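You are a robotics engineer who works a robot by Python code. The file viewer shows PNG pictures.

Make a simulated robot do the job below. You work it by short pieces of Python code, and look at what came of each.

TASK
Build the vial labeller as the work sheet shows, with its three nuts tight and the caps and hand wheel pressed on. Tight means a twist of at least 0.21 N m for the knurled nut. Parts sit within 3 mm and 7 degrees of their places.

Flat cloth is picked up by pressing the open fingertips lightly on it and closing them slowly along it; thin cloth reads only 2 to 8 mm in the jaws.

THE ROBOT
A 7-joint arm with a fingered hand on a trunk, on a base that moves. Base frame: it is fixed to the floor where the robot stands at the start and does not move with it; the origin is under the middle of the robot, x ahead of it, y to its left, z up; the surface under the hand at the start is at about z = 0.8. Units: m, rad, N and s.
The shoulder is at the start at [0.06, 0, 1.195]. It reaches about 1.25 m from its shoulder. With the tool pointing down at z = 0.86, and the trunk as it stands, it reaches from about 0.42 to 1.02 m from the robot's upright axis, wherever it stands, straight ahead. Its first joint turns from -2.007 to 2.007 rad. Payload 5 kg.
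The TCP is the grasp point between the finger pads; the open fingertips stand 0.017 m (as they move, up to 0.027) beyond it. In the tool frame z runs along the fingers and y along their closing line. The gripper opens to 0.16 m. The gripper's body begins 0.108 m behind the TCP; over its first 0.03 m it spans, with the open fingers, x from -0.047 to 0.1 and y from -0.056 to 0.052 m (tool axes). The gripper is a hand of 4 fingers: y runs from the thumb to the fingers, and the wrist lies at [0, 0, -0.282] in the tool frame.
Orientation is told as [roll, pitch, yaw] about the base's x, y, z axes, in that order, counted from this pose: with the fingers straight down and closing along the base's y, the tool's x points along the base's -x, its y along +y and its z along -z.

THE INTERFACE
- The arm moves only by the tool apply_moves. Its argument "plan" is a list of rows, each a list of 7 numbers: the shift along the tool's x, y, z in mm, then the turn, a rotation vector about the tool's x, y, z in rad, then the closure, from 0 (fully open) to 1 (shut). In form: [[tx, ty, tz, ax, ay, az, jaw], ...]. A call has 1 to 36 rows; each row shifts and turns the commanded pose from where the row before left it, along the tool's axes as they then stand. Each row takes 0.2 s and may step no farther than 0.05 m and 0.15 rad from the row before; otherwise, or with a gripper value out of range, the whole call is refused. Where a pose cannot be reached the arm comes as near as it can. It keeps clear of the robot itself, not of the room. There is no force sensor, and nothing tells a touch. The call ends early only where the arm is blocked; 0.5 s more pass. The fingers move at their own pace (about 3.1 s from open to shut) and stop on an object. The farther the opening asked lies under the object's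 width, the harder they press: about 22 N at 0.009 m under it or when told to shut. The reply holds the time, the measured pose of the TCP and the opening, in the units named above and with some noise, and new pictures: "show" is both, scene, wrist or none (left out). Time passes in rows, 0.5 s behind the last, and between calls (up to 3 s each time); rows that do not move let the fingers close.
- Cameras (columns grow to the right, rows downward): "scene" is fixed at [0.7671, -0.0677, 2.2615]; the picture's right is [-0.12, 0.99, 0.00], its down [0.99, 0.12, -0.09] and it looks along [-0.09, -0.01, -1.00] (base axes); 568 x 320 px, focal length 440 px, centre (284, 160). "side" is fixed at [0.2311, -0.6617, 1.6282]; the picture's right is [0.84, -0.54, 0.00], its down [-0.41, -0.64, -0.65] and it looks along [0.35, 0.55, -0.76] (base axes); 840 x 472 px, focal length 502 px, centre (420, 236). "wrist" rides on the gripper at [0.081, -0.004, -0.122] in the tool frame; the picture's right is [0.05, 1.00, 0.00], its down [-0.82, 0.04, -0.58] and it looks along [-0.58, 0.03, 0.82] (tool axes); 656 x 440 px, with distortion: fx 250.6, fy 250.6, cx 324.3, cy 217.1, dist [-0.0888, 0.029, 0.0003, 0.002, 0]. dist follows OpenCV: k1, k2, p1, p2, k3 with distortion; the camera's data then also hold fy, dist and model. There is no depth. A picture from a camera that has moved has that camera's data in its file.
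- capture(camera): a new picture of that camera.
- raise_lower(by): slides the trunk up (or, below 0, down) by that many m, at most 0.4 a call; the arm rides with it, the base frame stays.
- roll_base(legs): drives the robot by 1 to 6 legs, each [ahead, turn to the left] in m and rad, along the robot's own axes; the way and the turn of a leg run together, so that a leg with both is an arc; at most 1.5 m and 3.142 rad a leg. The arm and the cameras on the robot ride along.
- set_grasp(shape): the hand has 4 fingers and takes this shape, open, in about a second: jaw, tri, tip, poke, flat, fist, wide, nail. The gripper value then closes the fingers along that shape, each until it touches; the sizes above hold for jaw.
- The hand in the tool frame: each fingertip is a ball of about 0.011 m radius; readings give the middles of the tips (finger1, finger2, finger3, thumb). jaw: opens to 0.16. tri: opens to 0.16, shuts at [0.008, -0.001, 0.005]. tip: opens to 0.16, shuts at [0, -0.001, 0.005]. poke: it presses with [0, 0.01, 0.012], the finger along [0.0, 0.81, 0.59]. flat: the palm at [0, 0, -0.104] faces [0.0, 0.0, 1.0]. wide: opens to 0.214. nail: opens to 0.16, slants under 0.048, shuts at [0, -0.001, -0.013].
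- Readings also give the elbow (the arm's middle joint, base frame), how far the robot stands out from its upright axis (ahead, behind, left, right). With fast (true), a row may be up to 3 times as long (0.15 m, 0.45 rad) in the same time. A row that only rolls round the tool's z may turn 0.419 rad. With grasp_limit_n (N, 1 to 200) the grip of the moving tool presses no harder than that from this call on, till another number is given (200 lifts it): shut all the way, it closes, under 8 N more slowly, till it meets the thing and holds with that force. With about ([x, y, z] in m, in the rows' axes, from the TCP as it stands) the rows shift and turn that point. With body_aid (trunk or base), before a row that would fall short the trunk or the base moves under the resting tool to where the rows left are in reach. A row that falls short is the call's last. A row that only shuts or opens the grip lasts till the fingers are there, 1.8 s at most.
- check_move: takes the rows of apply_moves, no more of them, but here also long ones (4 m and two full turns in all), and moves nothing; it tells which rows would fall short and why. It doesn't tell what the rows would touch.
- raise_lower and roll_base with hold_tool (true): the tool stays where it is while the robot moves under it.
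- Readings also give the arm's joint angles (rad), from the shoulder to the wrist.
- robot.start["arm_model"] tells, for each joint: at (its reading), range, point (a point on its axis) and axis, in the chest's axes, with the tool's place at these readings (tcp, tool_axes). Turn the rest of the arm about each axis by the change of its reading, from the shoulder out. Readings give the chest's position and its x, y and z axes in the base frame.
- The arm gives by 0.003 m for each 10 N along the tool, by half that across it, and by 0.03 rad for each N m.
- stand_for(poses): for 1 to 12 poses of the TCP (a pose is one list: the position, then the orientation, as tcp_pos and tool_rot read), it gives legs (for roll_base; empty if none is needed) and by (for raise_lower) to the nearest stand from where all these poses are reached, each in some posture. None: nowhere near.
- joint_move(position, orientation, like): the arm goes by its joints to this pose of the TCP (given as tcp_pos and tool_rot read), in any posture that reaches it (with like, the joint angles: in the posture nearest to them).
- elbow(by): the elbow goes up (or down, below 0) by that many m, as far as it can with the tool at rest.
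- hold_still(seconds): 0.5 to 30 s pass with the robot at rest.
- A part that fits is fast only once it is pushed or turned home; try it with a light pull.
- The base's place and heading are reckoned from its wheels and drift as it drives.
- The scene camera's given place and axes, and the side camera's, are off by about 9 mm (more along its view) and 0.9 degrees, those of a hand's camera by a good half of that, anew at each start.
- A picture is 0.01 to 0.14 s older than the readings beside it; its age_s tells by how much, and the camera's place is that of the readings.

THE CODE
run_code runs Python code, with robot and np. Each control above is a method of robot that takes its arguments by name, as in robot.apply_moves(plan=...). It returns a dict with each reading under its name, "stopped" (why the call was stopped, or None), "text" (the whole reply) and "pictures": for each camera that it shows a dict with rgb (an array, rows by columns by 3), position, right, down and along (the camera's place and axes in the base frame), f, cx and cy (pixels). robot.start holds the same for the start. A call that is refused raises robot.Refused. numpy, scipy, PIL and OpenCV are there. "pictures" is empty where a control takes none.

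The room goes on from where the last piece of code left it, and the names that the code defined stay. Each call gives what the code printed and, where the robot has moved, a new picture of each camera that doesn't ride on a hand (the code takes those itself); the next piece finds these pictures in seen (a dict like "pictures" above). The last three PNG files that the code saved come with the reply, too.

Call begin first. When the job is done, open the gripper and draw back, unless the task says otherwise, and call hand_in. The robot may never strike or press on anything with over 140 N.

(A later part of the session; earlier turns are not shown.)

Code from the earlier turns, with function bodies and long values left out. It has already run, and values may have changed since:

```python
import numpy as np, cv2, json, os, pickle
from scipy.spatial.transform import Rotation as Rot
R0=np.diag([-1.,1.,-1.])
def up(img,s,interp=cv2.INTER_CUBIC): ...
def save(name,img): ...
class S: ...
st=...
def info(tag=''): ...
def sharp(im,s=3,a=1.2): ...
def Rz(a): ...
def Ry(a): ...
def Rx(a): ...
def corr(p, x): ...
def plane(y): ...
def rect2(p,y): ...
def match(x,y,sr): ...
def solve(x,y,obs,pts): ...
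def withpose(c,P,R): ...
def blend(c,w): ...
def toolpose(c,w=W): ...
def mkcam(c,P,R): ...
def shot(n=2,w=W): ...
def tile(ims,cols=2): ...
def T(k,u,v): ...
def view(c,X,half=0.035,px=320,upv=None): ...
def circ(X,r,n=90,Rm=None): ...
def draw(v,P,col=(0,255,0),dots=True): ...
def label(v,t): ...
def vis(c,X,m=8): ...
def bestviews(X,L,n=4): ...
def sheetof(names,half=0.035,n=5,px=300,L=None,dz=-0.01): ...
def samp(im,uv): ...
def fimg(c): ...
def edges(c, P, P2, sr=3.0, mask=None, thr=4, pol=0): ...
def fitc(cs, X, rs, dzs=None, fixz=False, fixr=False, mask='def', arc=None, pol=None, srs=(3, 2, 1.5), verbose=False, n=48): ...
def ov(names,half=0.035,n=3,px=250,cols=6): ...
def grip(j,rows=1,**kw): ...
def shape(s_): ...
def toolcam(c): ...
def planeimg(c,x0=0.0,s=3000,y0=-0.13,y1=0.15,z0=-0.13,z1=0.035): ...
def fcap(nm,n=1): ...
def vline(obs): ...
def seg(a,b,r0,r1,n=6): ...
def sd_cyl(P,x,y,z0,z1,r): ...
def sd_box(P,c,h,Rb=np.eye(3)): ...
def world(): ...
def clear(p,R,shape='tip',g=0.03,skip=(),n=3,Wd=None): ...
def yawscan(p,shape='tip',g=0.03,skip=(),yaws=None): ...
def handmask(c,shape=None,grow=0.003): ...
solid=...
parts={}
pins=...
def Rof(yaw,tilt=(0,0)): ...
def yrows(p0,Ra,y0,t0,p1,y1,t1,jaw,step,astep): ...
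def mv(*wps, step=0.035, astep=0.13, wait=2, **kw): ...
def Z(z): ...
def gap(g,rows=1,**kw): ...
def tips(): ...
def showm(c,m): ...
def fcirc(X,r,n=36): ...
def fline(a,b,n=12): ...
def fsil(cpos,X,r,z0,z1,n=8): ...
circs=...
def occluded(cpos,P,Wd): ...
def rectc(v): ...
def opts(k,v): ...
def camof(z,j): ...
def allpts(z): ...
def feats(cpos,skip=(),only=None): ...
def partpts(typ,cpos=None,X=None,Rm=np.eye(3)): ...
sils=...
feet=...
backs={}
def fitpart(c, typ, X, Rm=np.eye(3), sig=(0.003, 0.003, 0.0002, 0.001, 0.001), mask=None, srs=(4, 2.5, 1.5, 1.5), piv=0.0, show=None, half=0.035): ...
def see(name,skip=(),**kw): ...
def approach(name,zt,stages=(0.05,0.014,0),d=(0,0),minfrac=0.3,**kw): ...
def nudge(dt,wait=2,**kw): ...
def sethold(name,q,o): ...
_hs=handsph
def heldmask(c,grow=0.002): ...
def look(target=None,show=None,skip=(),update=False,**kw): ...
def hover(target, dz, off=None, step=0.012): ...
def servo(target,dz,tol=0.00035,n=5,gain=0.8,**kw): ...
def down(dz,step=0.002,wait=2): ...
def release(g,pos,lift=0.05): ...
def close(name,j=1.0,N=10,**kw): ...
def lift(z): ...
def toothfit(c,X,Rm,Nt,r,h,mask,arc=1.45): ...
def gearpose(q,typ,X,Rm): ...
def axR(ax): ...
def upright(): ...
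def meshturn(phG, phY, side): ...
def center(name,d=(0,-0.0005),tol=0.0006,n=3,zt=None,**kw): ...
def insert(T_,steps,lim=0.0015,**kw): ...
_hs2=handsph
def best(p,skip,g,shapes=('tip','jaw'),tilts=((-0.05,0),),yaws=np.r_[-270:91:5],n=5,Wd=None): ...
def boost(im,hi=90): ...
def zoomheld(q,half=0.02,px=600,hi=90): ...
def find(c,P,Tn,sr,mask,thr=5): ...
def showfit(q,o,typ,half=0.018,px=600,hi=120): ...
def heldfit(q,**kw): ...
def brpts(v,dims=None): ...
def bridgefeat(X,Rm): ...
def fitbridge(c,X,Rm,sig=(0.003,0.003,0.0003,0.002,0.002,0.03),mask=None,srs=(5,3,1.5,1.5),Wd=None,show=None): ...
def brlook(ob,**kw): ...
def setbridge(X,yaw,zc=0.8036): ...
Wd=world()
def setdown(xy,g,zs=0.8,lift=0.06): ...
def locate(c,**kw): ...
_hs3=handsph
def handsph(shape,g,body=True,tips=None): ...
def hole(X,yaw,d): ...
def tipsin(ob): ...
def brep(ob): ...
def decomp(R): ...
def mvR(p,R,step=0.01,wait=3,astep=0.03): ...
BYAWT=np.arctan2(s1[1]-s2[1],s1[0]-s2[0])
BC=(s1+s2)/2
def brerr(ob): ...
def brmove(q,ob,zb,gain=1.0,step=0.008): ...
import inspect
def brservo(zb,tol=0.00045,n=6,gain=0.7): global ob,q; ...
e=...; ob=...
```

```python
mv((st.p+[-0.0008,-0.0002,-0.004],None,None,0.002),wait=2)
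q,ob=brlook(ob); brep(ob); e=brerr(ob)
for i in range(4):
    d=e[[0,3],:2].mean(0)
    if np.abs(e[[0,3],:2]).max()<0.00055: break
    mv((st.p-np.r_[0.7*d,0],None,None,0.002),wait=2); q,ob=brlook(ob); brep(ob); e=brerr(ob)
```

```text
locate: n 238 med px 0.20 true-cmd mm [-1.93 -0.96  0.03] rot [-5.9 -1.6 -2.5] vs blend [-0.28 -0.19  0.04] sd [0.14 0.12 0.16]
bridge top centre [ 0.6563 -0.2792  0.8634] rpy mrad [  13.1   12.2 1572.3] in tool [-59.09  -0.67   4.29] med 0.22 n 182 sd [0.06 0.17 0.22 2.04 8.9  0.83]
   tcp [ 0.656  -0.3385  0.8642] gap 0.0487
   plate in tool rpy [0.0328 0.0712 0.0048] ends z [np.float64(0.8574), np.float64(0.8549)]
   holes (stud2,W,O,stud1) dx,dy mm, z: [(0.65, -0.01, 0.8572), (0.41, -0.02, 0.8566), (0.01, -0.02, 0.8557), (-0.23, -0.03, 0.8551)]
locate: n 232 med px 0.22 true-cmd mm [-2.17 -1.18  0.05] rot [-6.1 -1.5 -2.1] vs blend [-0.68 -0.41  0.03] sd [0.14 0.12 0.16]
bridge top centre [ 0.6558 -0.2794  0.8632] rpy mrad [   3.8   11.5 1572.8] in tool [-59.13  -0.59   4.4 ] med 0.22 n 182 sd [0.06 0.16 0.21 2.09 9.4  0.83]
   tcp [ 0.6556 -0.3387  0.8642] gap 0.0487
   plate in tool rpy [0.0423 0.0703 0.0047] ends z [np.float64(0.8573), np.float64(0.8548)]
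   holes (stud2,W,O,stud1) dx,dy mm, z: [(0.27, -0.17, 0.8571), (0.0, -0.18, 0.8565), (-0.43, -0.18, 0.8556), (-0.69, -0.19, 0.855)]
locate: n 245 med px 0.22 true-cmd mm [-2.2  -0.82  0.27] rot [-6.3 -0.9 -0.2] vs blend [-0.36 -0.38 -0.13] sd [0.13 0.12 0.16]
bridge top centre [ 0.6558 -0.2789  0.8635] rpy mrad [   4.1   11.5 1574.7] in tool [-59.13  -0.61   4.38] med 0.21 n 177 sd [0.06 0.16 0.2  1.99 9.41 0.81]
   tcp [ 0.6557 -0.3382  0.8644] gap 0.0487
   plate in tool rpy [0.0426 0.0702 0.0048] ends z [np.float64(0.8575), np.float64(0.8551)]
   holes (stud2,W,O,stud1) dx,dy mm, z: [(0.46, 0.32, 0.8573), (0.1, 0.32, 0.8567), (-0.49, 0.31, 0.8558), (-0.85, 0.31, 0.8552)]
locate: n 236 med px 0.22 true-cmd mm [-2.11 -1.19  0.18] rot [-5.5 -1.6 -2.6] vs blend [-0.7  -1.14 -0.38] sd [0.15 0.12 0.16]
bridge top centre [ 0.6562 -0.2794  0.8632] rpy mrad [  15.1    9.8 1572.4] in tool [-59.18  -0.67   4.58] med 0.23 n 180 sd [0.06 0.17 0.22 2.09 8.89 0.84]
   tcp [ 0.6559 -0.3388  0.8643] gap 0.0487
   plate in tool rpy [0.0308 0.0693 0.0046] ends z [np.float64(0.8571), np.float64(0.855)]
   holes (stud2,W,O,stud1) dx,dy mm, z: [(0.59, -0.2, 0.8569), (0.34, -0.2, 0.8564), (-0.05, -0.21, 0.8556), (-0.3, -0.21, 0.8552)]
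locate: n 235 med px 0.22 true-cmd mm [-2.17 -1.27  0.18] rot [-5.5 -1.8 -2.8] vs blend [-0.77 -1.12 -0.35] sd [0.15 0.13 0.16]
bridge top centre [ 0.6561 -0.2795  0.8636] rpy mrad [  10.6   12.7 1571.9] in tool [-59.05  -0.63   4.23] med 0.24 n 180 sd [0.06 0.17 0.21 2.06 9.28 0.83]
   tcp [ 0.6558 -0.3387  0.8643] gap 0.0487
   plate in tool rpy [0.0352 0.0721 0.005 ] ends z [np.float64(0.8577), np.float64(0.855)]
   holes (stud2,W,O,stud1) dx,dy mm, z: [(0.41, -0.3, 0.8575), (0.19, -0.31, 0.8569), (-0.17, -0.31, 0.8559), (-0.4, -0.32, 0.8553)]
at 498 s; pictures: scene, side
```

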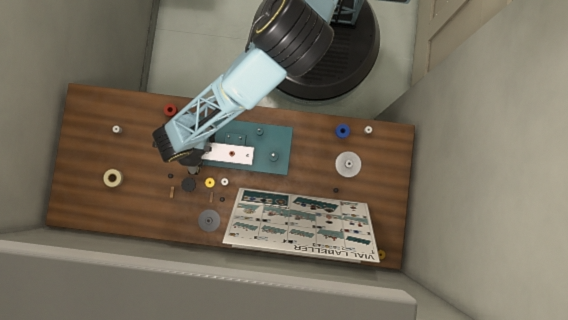

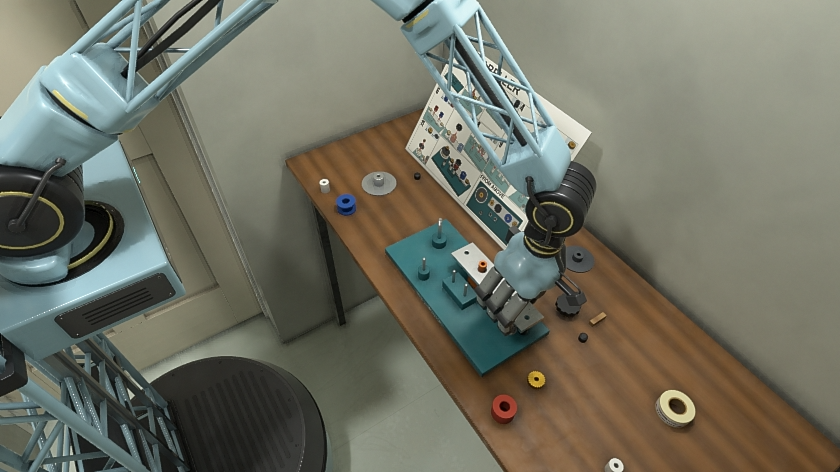

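```python
down(0.006,step=0.002); q,ob=brlook(ob); brep(ob); e=brerr(ob)
save_=st.shots[-1] if isinstance(st.shots,list) else None
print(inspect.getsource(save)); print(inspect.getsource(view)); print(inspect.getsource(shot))
```

```text
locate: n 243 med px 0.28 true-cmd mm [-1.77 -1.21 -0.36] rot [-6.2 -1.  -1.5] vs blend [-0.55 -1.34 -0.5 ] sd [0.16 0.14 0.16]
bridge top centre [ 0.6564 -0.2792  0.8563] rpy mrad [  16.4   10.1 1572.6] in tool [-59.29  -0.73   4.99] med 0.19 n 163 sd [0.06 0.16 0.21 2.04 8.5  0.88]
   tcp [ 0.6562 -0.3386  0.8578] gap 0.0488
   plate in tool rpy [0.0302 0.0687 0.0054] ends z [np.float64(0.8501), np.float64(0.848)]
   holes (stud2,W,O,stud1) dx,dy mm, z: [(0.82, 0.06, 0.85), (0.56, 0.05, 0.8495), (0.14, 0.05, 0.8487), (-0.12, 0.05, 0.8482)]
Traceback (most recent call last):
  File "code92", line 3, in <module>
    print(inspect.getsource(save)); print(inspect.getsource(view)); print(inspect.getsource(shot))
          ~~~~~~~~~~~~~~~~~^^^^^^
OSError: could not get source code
at 499 s; pictures: scene, side
```

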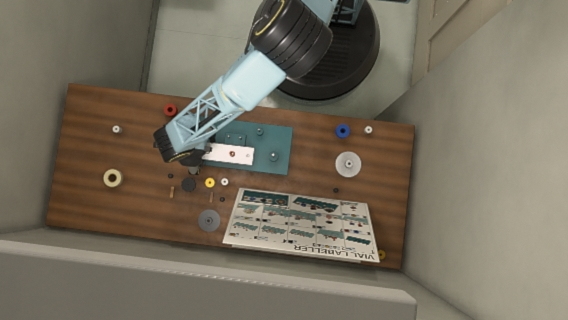

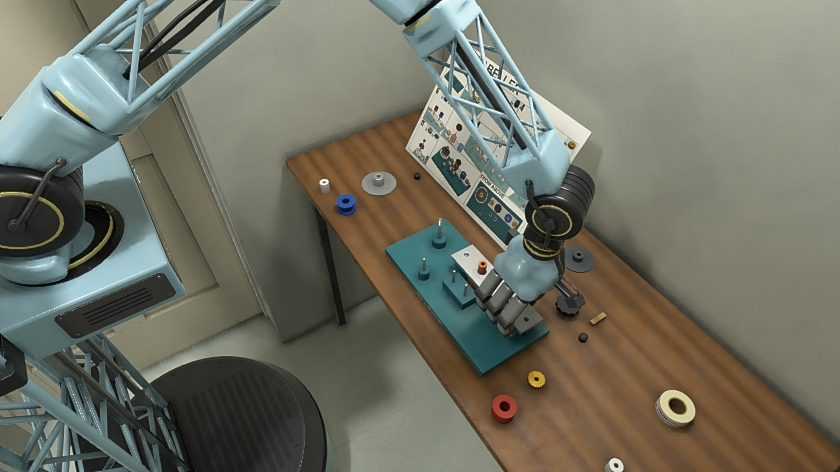

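```python
for i in range(3):
    d=e[:,:2].mean(0)
    mv((st.p-np.r_[0.5*d,0.005],None,None,0.0025),wait=2); q,ob=brlook(ob); brep(ob); e=brerr(ob)
    if abs(Rot.from_matrix(ob['tR']@R0).as_euler('xyz')[1]-0.068)>0.02: print('droop changed'); break
tipsin(ob); info()
```

```text
locate: n 231 med px 0.23 true-cmd mm [-1.93 -1.12  0.19] rot [-4.9 -1.9 -2.9] vs blend [-0.3  -0.7   0.05] sd [0.14 0.11 0.15]
bridge top centre [ 0.6561 -0.279   0.8517] rpy mrad [   5.2    8.6 1572.2] in tool [-59.41  -0.68   5.18] med 0.18 n 174 sd [0.06 0.16 0.2  2.01 9.08 0.86]
   tcp [ 0.6558 -0.3386  0.8533] gap 0.0488
   plate in tool rpy [0.0404 0.0686 0.0044] ends z [np.float64(0.8454), np.float64(0.8436)]
   holes (stud2,W,O,stud1) dx,dy mm, z: [(0.55, 0.27, 0.8453), (0.31, 0.26, 0.8448), (-0.07, 0.26, 0.8442), (-0.31, 0.26, 0.8437)]
locate: n 241 med px 0.28 true-cmd mm [-2.52 -1.37 -0.23] rot [-4.7 -2.  -1.7] vs blend [-0.83 -0.5  -0.34] sd [0.15 0.13 0.15]
bridge top centre [ 0.6555 -0.2793  0.8457] rpy mrad [  16.3   15.6 1574.7] in tool [-59.45  -0.85   5.78] med 0.16 n 150 sd [0.06 0.17 0.22 2.29 8.68 0.91]
   tcp [ 0.6552 -0.339   0.8479] gap 0.0488
   plate in tool rpy [0.0291 0.0758 0.0035] ends z [np.float64(0.8401), np.float64(0.8368)]
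   holes (stud2,W,O,stud1) dx,dy mm, z: [(0.11, -0.08, 0.8399), (-0.25, -0.09, 0.8391), (-0.83, -0.1, 0.8379), (-1.2, -0.1, 0.8371)]
locate: n 257 med px 0.26 true-cmd mm [-2.16 -1.61 -0.1 ] rot [-3.3 -0.9  0.6] vs blend [-0.93 -0.74  0.11] sd [0.13 0.09 0.13]
bridge top centre [ 0.6559 -0.2796  0.8415] rpy mrad [  23.2    9.8 1574.8] in tool [-59.31  -0.7    5.21] med 0.16 n 150 sd [0.06 0.16 0.2  2.16 8.43 0.88]
   tcp [ 0.6558 -0.3391  0.843 ] gap 0.0488
   plate in tool rpy [0.0235 0.0713 0.0055] ends z [np.float64(0.8353), np.float64(0.8332)]
   holes (stud2,W,O,stud1) dx,dy mm, z: [(0.45, -0.42, 0.8351), (0.08, -0.42, 0.8347), (-0.51, -0.42, 0.8339), (-0.88, -0.43, 0.8334)]
tips in plate frame mm [[-89.7, 35.7, -6.1], [-59.3, 35.6, -4.3], [-29.2, 35.0, -2.1], [-59.2, -36.6, -3.6]]
 t=502.5 pos [ 0.6565 -0.3387  0.8436] rpy [ 0.043 -0.064  1.573] err mm [-1.5 -1.2  0.5] rot err [-0.001 -0.004 -0.004] gap 0.0488
at 503 s; pictures: scene, side
```

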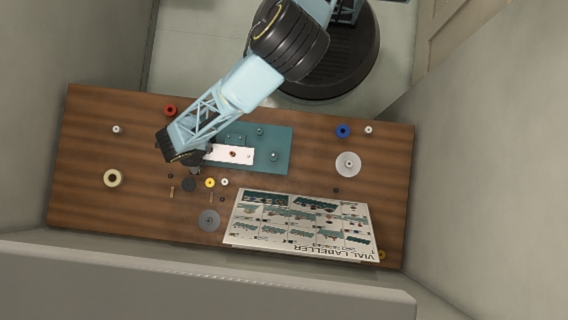

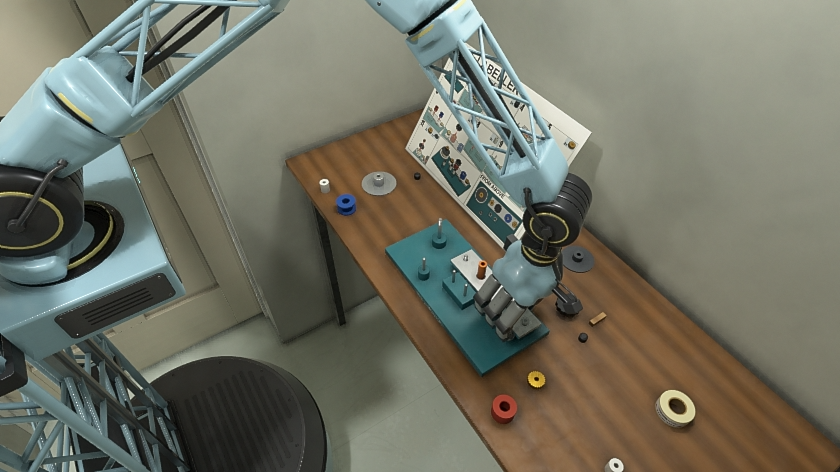

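```python
down(0.0025,step=0.0015); q,ob=brlook(ob); brep(ob); e=brerr(ob); info()
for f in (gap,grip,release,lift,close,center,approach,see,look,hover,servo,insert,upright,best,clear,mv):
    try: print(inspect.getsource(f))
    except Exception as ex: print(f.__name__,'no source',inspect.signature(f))
```

```text
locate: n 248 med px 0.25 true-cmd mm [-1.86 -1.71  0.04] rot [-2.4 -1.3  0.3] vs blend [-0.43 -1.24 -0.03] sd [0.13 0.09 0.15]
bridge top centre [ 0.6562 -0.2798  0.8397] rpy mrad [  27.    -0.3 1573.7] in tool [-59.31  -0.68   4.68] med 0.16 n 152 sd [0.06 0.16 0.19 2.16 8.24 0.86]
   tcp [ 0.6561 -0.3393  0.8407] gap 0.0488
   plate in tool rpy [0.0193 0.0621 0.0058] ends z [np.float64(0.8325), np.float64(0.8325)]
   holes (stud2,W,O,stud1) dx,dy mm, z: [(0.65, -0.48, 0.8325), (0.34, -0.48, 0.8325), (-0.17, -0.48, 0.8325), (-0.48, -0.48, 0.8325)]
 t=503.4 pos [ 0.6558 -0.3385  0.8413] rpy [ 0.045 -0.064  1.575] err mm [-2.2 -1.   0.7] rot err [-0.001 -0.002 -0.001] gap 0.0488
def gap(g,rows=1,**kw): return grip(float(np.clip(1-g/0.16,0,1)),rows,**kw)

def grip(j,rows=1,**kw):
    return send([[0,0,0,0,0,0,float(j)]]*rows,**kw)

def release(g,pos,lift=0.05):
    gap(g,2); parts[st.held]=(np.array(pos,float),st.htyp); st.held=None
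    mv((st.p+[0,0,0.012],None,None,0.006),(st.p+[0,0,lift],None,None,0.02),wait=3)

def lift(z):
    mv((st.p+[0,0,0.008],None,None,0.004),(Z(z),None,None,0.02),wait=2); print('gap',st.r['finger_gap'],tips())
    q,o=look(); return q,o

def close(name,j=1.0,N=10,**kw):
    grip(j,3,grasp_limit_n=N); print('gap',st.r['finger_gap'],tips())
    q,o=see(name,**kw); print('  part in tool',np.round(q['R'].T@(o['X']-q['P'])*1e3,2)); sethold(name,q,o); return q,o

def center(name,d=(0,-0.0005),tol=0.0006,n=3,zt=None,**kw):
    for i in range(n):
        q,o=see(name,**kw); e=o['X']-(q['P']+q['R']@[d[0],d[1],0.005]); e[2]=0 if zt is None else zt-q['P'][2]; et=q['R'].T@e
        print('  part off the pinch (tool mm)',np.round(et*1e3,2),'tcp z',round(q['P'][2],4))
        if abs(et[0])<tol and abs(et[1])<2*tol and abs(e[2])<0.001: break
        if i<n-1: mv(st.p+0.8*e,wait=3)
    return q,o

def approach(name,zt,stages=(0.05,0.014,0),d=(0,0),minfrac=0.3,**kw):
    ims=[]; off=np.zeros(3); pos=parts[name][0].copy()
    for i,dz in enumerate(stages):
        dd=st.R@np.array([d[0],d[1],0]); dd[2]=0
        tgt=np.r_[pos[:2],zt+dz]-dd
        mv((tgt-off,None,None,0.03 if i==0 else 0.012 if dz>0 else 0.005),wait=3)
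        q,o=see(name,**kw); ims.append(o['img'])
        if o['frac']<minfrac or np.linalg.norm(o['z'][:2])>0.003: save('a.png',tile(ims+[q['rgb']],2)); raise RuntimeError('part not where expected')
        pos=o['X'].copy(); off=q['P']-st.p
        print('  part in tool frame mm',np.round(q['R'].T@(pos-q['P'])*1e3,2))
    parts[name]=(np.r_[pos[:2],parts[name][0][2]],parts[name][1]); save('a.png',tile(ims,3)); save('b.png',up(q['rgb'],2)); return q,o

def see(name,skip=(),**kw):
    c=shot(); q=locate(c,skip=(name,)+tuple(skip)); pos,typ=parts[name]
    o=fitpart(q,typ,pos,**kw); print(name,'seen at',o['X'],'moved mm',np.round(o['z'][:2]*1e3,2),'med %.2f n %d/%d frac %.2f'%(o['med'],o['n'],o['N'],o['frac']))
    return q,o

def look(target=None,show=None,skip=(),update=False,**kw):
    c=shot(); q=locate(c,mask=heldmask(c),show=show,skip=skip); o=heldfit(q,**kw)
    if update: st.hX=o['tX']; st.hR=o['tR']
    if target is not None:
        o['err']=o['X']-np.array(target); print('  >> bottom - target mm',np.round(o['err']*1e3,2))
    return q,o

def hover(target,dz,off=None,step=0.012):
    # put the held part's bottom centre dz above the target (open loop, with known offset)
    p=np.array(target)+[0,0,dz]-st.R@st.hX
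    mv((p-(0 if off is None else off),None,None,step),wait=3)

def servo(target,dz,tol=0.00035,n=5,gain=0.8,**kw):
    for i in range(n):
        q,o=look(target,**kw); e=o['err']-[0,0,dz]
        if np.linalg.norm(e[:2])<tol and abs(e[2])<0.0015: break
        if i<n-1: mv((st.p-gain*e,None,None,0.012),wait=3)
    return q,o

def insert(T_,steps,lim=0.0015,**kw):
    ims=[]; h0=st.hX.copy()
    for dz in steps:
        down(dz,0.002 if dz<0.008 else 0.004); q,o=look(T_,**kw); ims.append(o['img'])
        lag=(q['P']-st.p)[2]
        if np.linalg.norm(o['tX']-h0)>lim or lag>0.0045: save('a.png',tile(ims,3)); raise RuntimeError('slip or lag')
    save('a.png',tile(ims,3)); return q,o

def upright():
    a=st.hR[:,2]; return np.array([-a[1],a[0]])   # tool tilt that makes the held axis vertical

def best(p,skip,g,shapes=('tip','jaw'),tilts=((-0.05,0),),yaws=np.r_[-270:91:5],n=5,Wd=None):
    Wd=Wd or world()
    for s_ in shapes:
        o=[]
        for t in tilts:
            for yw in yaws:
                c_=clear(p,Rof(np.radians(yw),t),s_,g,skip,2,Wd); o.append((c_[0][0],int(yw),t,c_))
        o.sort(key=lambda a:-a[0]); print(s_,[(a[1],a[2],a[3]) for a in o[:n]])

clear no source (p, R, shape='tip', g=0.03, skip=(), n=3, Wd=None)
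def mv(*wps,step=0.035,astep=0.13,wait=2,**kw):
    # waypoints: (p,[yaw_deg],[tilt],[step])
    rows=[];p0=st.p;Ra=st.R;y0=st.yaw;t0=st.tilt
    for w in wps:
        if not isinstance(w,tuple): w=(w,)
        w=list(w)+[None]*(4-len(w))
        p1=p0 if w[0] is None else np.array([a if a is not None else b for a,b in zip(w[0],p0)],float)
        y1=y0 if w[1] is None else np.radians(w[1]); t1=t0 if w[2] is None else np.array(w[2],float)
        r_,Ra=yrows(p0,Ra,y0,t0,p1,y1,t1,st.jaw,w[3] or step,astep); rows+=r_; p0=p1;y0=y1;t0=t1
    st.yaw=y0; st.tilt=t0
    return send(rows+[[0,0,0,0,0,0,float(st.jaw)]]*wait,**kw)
at 503 s; pictures: scene, side
```

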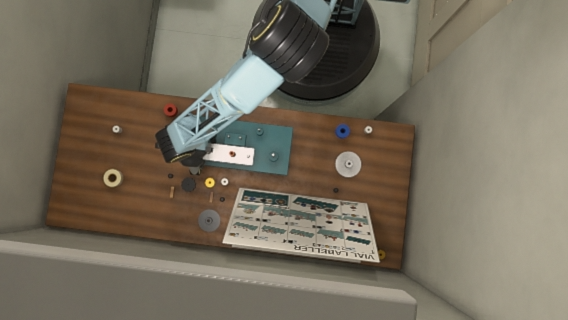

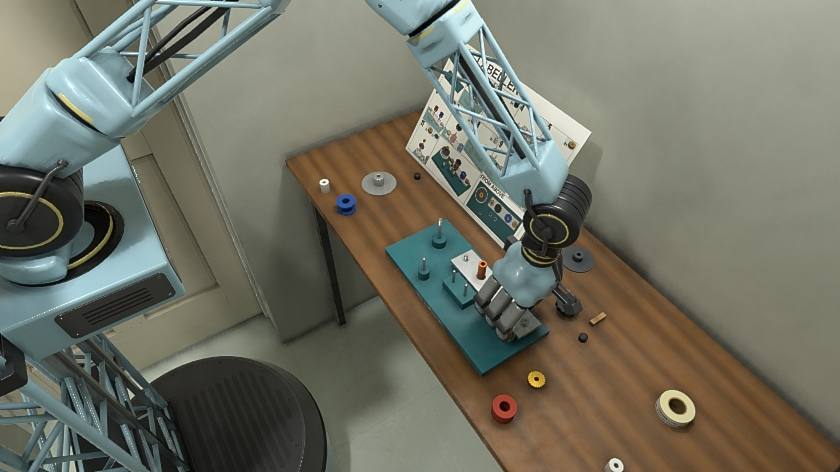

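```python
gap(0.068,2); st.held=None
mv((st.p+[0,0,0.015],None,None,0.005),(Z(0.93),None,None,0.02),wait=3)
setbridge(BC,BYAWT,zc=0.8360)
c=shot(); q=locate(c,show='b.png')
o=fitbridge(q,np.r_[BC[:2],0.8396],Rz(BYAWT),sig=(0.002,0.002,0.002,0.02,0.02,0.02)); brerr(o)
save('a.png',up(c['rgb'],2)); info()
```

```text
locate: n 394 med px 0.19 true-cmd mm [-3.89 -0.42 -0.4 ] rot [-12.9  -4.3  -4.8] vs blend [-1.82  0.08 -0.38] sd [0.17 0.18 0.21]
bridge top centre [ 0.656  -0.2794  0.8394] rpy mrad [   1.     1.7 1569. ] in tool [-53.77  -5.94  92.95] med 0.14 n 177 sd [ 0.07  0.19  0.37  3.24 12.26  1.08]
   holes (stud2,W,O,stud1) dx,dy mm, z: [(0.14, -0.15, 0.8324), (0.06, -0.15, 0.8323), (-0.06, -0.15, 0.8321), (-0.14, -0.15, 0.8321)]
 t=507.1 pos [ 0.6553 -0.3381  0.9298] rpy [ 0.044 -0.059  1.573] err mm [-2.7 -0.6 -0.2] rot err [-0.006 -0.003 -0.003] gap 0.0671
at 507 s; pictures: scene, side, b.png, a.png
```

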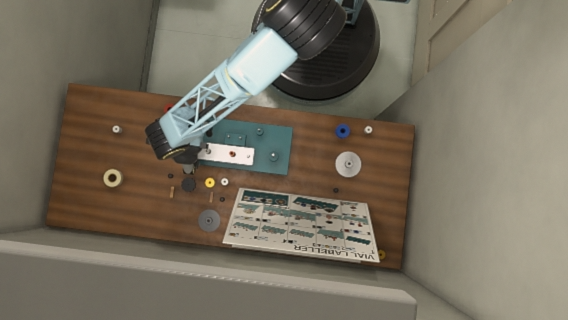

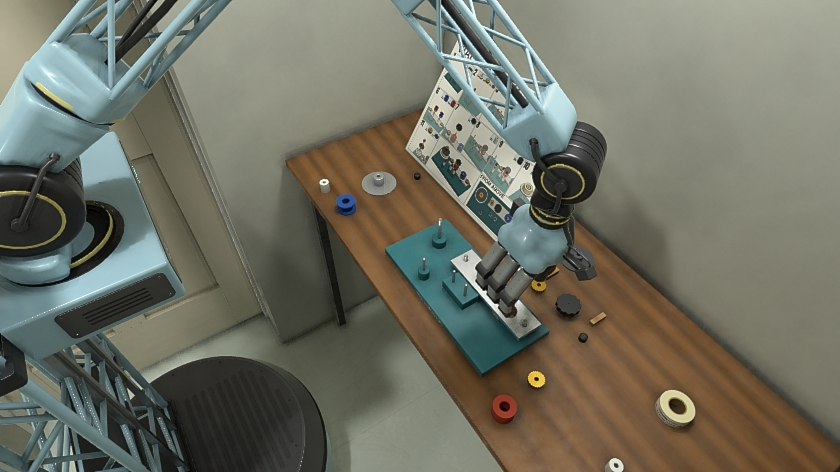

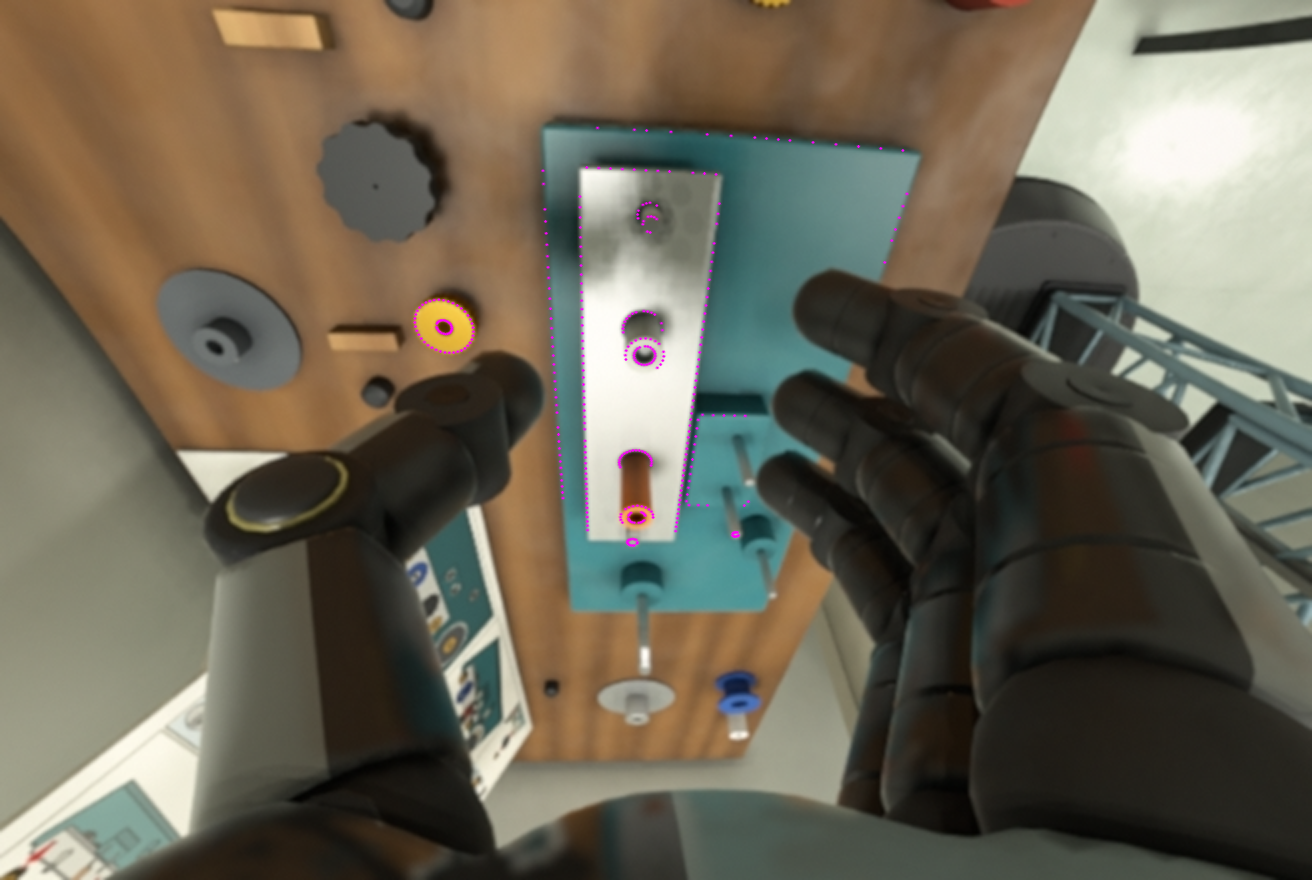

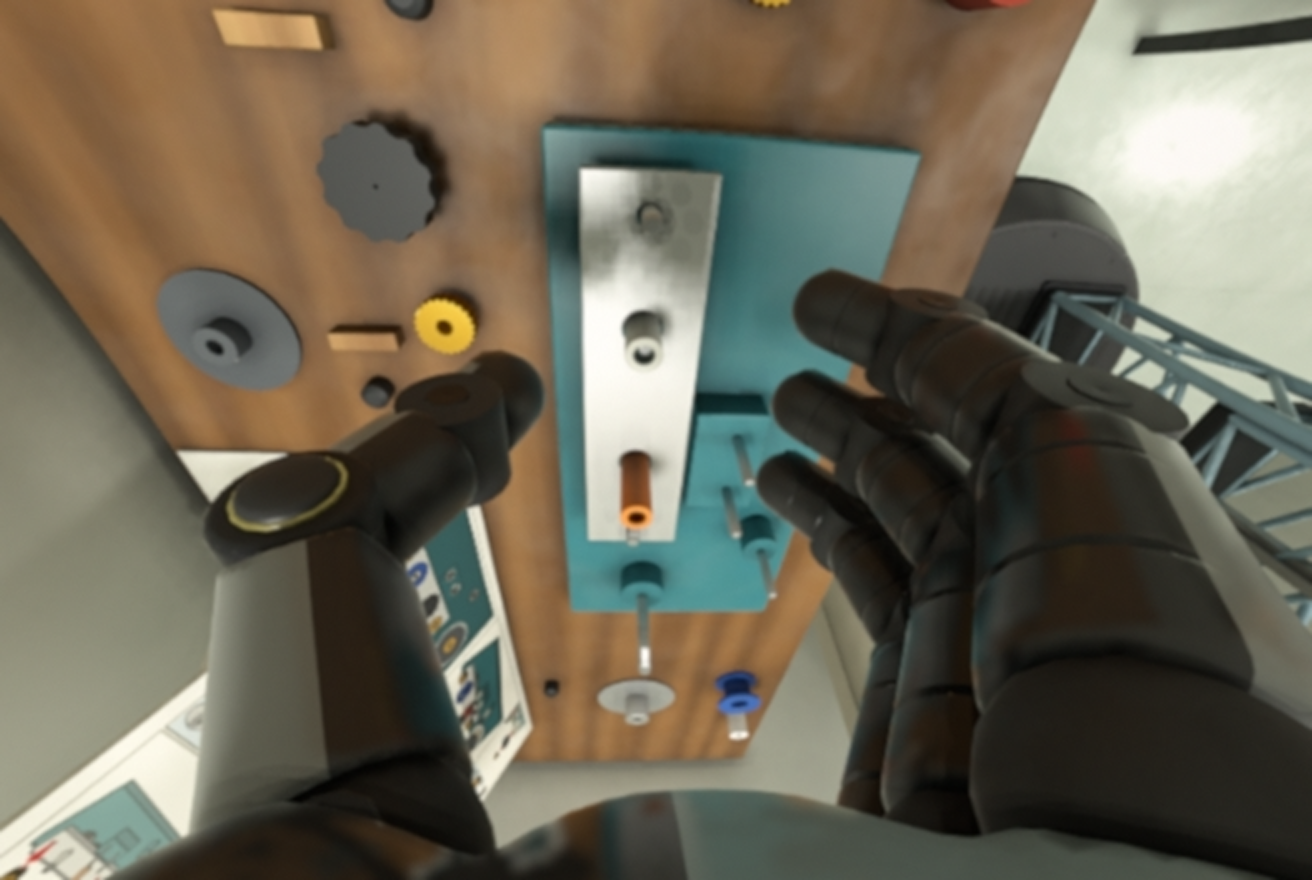

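```python
print([ (j.get('range'),) for j in robot.start['arm_model']['joints']] if isinstance(robot.start['arm_model'],dict) and 'joints' in robot.start['arm_model'] else robot.start['arm_model'])
print(st.r.keys()); print(st.r.get('joints'),st.r.get('arm_joints'))
print({k:(np.round(v[0],4).tolist(),v[1]) for k,v in parts.items()})
print(pins); print(solid['nut'],circs['nut'],sils['nut'],feet['nut'])
Wd=world()
for nm in('stud2','stud1'):
    p=np.r_[pins[nm][:2] if not isinstance(pins[nm][0],np.ndarray) else pins[nm][0][:2],0.858]
    for s_ in('tip','tri','jaw'):
        try:
            print(nm,s_,[(yw,clear(p,Rof(np.radians(yw),(0,0)),s_,0.0295,(nm,'bridge'),1,Wd)[0]) for yw in range(60,-301,-20)])
        except Exception as ex: print(nm,s_,ex)
```

```text
{'at': [0.64333, 0.53372, 0.38135, 1.76488, -0.24504, 0.88959, -1.72543], 'range': [[-1.95477, 1.95477], [-0.31416, 2.70526], [-2.56563, 2.56563], [0.03491, 2.56563], [-2.86234, 2.86234], [-2.00713, 2.00713], [-3.00197, 3.00197]], 'point': [[0.0599, 0.0, -0.0999], [0.0599, 0.0001, 0.0001], [0.1209, -0.0456, 0.129], [0.3003, -0.1601, 0.4095], [0.438, -0.1922, 0.3492], [0.6786, -0.2295, 0.152], [0.6787, -0.2295, 0.082]], 'axis': [[0.0001, 0.0, -1.0], [0.5999, 0.8001, 0.0], [0.407, -0.3052, 0.861], [0.3004, 0.9348, 0.1893], [0.7679, -0.1193, -0.6294], [0.1541, 0.988, 0.0008], [0.0005, 0.0008, -1.0]], 'slides': [False, False, False, False, False, False, False], 'tcp': [0.6788, -0.2293, -0.1297], 'tool_axes': [[-1.0, 0.0, -0.0005], [0.0, 1.0, 0.0008], [0.0005, 0.0008, -1.0]]}
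dict_keys(['stopped', 'text', 'time_s', 'tcp_pos', 'tool_rot', 'finger_gap', 'shape', 'fingertips', 'joint angles', 'elbow', "joints allow a turn about the tool's z of", 'trunk travel left (down, up)', 'robot x, y, heading', 'stands out', 'chest position', 'chest axes', 'pictures'])
None None
{'blue': ([0.5352, 0.1059, 0.8], 'blue'), 'red': ([0.5335, -0.4655, 0.8], 'red'), 'reel': ([0.6401, 0.1384, 0.8], 'reel'), 'rol1': ([0.521, 0.1889, 0.8], 'rol'), 'rol3': ([0.7464, -0.2567, 0.8], 'rol'), 'nut1': ([0.6153, -0.4551, 0.8], 'nut'), 'nut2': ([0.755, -0.3057, 0.8], 'nut'), 'nut3': ([0.9224, 0.2725, 0.8], 'nut'), 'disc': ([0.8774, -0.2934, 0.8], 'disc'), 'wheel': ([0.7701, -0.3737, 0.8], 'wheel'), 'cap1': ([0.7315, 0.1072, 0.8], 'cap'), 'cap2': ([0.8044, -0.2593, 0.8], 'cap'), 'cap3': ([0.7497, -0.4381, 0.8], 'cap'), 'gearY': ([0.656, -0.2793, 0.818], 'gearY'), 'gearW': ([0.6557, -0.3192, 0.818], 'gearW'), 'gearO': ([0.6561, -0.2393, 0.818], 'gearO'), 'sp2': ([0.6557, -0.3693, 0.818], 'sp'), 'sp1': ([0.6563, -0.1892, 0.818], 'sp'), 'roll': ([0.7784, -0.62, 0.8], 'roll'), 'rol2': ([0.619, -0.6305, 0.8], 'rol')}
{'post': (array([ 0.6464, -0.1089,  0.8939]), 0.004), 'stud1': (array([ 0.6563, -0.1892,  0.8537]), 0.004), 'stud2': (array([ 0.6557, -0.3693,  0.8537]), 0.004), 'pinA': (array([ 0.5711, -0.1639,  0.8742]), 0.003), 'pinB': (array([ 0.6031, -0.2201,  0.8739]), 0.003), 'pinC': (array([ 0.603 , -0.2581,  0.8739]), 0.003)}
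Traceback (most recent call last):
  File "code96", line 4, in <module>
    print(pins); print(solid['nut'],circs['nut'],sils['nut'],feet['nut'])
                                                 ~~~~^^^^^^^
KeyError: 'nut'
at 507 s; pictures: none, as the robot has not moved
```

```python
print(solid['nut'],circs['nut'],feet.get('nut'),backs.get('nut'))
print(st.r['joint angles'],st.r["joints allow a turn about the tool's z of"],st.r['elbow'])
Wd=world()
for nm in('stud2','stud1'):
    p=np.r_[pins[nm][0][:2],0.858]
    for s_ in('tip','tri','jaw'):
        try:
            print(nm,s_,[(yw,)+tuple(clear(p,Rof(np.radians(yw),(0,0)),s_,0.0295,(nm,'bridge'),1,Wd)[0]) for yw in range(60,-301,-20)])
        except Exception as ex: print(nm,s_,repr(ex))
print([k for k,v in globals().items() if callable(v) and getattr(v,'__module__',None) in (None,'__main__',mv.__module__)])
```

```text
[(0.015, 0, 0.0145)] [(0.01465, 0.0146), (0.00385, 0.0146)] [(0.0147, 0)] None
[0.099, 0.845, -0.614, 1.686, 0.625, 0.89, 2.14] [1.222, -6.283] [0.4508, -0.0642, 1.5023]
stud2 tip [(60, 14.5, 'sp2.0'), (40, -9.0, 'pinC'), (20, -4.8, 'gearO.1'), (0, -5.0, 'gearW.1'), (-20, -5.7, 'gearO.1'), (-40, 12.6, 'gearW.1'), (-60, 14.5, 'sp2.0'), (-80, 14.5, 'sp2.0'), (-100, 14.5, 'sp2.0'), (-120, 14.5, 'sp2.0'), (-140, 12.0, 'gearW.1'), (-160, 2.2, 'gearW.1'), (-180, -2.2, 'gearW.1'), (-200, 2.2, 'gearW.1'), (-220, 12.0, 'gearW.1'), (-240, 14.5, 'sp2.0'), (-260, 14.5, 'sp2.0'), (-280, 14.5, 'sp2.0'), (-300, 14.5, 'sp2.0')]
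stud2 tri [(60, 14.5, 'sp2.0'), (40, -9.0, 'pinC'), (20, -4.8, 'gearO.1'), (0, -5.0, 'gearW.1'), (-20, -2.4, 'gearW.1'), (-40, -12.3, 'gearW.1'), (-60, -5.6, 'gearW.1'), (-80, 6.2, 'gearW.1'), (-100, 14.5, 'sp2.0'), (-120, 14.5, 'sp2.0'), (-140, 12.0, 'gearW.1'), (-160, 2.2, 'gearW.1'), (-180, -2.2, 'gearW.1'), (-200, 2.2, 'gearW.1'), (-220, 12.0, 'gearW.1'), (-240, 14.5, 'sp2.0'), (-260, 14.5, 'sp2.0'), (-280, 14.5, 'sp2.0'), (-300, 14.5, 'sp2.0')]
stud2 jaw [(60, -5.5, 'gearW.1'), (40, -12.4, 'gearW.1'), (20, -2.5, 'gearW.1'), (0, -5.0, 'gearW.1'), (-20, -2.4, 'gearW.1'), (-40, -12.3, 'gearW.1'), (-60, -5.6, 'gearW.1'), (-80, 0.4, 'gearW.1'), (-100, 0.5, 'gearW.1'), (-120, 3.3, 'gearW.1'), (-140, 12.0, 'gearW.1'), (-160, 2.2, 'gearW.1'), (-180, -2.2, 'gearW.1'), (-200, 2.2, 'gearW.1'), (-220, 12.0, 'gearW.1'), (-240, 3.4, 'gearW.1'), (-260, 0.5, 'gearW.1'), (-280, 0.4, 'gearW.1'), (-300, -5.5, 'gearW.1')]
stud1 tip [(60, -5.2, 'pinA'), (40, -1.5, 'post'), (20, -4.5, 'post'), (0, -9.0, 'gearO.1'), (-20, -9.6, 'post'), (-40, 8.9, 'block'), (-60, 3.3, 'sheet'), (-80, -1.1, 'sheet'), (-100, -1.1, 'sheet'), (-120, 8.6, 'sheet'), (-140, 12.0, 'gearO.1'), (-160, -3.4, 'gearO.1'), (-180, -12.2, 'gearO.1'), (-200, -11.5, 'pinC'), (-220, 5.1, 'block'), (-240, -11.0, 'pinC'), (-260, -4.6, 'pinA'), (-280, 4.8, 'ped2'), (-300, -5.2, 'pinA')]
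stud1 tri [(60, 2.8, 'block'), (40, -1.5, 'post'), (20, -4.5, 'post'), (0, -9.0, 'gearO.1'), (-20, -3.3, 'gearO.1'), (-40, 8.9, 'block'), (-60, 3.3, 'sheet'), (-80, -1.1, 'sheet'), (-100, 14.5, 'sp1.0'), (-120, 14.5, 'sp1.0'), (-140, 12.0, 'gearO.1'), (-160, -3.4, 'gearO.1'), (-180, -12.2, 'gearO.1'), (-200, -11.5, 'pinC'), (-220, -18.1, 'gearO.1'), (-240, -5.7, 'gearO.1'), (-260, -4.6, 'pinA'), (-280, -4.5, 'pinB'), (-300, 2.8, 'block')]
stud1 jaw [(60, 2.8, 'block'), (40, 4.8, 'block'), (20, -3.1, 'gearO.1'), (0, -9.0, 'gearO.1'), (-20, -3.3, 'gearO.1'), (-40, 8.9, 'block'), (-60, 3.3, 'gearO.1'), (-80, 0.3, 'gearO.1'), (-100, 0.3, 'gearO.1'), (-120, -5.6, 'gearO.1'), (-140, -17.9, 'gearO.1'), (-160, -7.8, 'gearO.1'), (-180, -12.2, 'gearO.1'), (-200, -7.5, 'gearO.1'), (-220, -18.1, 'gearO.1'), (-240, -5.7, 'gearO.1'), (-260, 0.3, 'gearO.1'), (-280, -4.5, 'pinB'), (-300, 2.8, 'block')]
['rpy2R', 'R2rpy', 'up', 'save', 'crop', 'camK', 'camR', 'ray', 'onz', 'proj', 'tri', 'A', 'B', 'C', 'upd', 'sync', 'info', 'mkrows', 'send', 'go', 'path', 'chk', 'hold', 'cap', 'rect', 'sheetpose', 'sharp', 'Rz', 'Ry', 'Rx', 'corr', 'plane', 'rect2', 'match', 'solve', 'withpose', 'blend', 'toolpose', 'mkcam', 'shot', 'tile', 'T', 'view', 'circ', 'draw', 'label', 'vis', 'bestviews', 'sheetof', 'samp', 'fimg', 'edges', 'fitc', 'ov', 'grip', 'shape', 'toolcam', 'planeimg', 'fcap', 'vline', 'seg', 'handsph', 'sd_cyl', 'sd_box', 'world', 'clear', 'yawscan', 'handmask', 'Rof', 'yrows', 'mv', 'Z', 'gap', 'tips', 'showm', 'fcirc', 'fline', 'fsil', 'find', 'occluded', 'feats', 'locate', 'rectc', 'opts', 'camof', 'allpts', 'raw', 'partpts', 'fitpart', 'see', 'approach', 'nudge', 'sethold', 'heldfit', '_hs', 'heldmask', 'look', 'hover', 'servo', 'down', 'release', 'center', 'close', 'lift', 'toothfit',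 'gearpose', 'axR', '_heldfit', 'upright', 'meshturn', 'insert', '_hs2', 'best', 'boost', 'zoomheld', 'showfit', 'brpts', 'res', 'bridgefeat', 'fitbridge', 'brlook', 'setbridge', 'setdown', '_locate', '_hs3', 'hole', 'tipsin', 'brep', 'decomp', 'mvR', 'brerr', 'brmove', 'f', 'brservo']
at 507 s; pictures: none, as the robot has not moved
```

```python
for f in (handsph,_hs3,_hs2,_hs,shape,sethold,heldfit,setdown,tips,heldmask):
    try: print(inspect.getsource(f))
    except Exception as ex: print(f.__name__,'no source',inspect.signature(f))
print(solid)
best(np.r_[parts['nut1'][0][:2],0.8205],('nut1',),0.042,shapes=('tip',),n=12)
best(np.r_[parts['nut2'][0][:2],0.8205],('nut2',),0.042,shapes=('tip','jaw'),n=8)
```

```text
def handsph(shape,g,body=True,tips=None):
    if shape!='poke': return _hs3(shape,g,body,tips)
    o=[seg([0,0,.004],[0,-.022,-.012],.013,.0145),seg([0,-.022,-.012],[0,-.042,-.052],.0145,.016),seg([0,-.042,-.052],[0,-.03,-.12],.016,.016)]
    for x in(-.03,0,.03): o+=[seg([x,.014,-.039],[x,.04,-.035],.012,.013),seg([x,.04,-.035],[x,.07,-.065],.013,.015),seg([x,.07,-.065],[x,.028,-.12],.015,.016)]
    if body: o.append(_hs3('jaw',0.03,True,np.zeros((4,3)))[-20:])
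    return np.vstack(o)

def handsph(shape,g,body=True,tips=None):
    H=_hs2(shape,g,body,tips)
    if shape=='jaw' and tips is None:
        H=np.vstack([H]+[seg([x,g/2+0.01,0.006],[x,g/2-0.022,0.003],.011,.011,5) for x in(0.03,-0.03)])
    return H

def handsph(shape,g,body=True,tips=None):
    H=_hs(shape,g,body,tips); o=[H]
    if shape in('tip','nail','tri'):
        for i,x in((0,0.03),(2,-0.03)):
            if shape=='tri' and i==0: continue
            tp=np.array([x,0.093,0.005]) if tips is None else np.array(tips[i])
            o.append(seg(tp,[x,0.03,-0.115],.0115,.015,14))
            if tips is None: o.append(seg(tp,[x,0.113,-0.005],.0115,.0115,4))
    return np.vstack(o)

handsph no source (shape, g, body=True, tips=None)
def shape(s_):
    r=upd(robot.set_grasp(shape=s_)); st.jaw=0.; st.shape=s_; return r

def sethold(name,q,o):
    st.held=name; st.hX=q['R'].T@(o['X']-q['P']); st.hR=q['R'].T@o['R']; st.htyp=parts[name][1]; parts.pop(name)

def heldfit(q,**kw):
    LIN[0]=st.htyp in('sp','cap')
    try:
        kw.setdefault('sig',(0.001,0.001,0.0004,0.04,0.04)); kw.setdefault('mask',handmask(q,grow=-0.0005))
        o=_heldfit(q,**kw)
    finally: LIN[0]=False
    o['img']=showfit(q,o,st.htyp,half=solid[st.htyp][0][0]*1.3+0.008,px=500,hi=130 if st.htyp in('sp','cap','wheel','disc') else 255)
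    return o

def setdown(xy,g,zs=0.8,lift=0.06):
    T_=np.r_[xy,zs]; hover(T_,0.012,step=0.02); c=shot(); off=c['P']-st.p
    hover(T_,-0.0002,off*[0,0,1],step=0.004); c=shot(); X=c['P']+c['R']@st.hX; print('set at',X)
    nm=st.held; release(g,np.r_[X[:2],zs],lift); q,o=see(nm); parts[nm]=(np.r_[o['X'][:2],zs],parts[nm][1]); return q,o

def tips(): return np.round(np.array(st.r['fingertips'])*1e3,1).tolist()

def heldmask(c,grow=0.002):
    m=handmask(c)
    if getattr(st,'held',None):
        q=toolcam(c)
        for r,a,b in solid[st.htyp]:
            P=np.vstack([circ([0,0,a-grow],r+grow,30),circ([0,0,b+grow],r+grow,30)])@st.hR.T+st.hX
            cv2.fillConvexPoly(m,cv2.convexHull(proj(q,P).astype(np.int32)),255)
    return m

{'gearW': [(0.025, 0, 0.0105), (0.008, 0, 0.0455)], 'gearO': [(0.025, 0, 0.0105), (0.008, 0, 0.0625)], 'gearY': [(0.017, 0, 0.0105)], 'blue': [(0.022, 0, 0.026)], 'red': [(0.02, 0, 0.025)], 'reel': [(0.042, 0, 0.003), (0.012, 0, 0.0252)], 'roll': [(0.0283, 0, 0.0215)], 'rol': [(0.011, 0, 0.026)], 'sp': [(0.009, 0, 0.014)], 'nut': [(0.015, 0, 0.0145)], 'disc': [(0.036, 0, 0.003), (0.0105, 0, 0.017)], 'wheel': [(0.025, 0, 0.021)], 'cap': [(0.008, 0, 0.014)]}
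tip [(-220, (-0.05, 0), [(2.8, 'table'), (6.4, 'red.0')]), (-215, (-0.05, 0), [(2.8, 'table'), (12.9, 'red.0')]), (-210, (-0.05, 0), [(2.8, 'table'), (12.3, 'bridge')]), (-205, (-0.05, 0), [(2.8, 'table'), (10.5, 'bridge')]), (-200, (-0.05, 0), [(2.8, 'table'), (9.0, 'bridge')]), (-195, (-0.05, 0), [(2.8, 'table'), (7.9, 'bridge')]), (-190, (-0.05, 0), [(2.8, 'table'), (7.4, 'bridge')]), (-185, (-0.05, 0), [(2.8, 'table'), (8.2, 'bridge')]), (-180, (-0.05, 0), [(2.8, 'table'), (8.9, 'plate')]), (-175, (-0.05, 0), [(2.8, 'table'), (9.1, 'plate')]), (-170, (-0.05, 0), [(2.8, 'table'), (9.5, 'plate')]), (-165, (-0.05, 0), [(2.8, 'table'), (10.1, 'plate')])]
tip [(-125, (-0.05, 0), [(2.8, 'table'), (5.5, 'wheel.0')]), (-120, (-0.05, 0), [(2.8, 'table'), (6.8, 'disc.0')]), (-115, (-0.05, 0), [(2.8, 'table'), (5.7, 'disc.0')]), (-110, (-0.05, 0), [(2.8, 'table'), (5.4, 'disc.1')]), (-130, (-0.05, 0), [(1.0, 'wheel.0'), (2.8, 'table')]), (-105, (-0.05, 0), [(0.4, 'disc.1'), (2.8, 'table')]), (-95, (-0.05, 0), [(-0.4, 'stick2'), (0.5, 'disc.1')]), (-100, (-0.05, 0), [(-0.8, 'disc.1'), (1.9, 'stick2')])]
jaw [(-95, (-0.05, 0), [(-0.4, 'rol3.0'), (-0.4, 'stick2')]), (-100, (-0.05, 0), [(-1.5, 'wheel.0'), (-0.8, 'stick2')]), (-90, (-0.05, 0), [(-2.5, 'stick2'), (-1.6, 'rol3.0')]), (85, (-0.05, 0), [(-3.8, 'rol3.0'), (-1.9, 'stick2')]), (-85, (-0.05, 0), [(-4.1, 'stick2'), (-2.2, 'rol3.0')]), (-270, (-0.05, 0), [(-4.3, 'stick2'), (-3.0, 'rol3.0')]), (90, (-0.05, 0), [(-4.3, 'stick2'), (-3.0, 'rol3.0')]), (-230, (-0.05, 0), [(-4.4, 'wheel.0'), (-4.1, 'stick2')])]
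at 507 s; pictures: none, as the robot has not moved
```

```python
mv(Z(0.96),wait=1); shape('tip'); gap(0.042,2)
n1=parts['nut1'][0]
mv((np.r_[n1[:2],0.95],-212,(-0.05,0)),wait=2)
q,o=approach('nut1',0.8212)
```

```text
locate: n 183 med px 0.18 true-cmd mm [-2.72 -1.03 -0.47] rot [ 0.6 -4.7 -5.1] vs blend [-1.58 -0.1  -0.38] sd [0.2  0.15 0.19]
nut1 seen at [ 0.6155 -0.455   0.8   ] moved mm [0.14 0.13] med 0.14 n 73/91 frac 0.78
  part in tool frame mm [ 1.54 -5.83 70.49]
locate: n 167 med px 0.23 true-cmd mm [-2.94 -1.3  -0.85] rot [ 0.6 -6.6 -5.9] vs blend [-1.3   0.5  -1.16] sd [0.16 0.13 0.16]
nut1 seen at [ 0.6154 -0.4551  0.8001] moved mm [0.02 0.01] med 0.16 n 76/93 frac 0.75
  part in tool frame mm [-0.18 -1.78 34.68]
locate: n 167 med px 0.23 true-cmd mm [-2.41 -1.05 -0.78] rot [ 0.8 -6.1 -5. ] vs blend [-0.64 -0.46 -1.15] sd [0.16 0.13 0.14]
nut1 seen at [ 0.6155 -0.4549  0.8001] moved mm [0.13 0.16] med 0.23 n 69/93 frac 0.65
  part in tool frame mm [-0.39 -0.66 21.19]
at 518 s; pictures: scene, side, a.png, b.png
```

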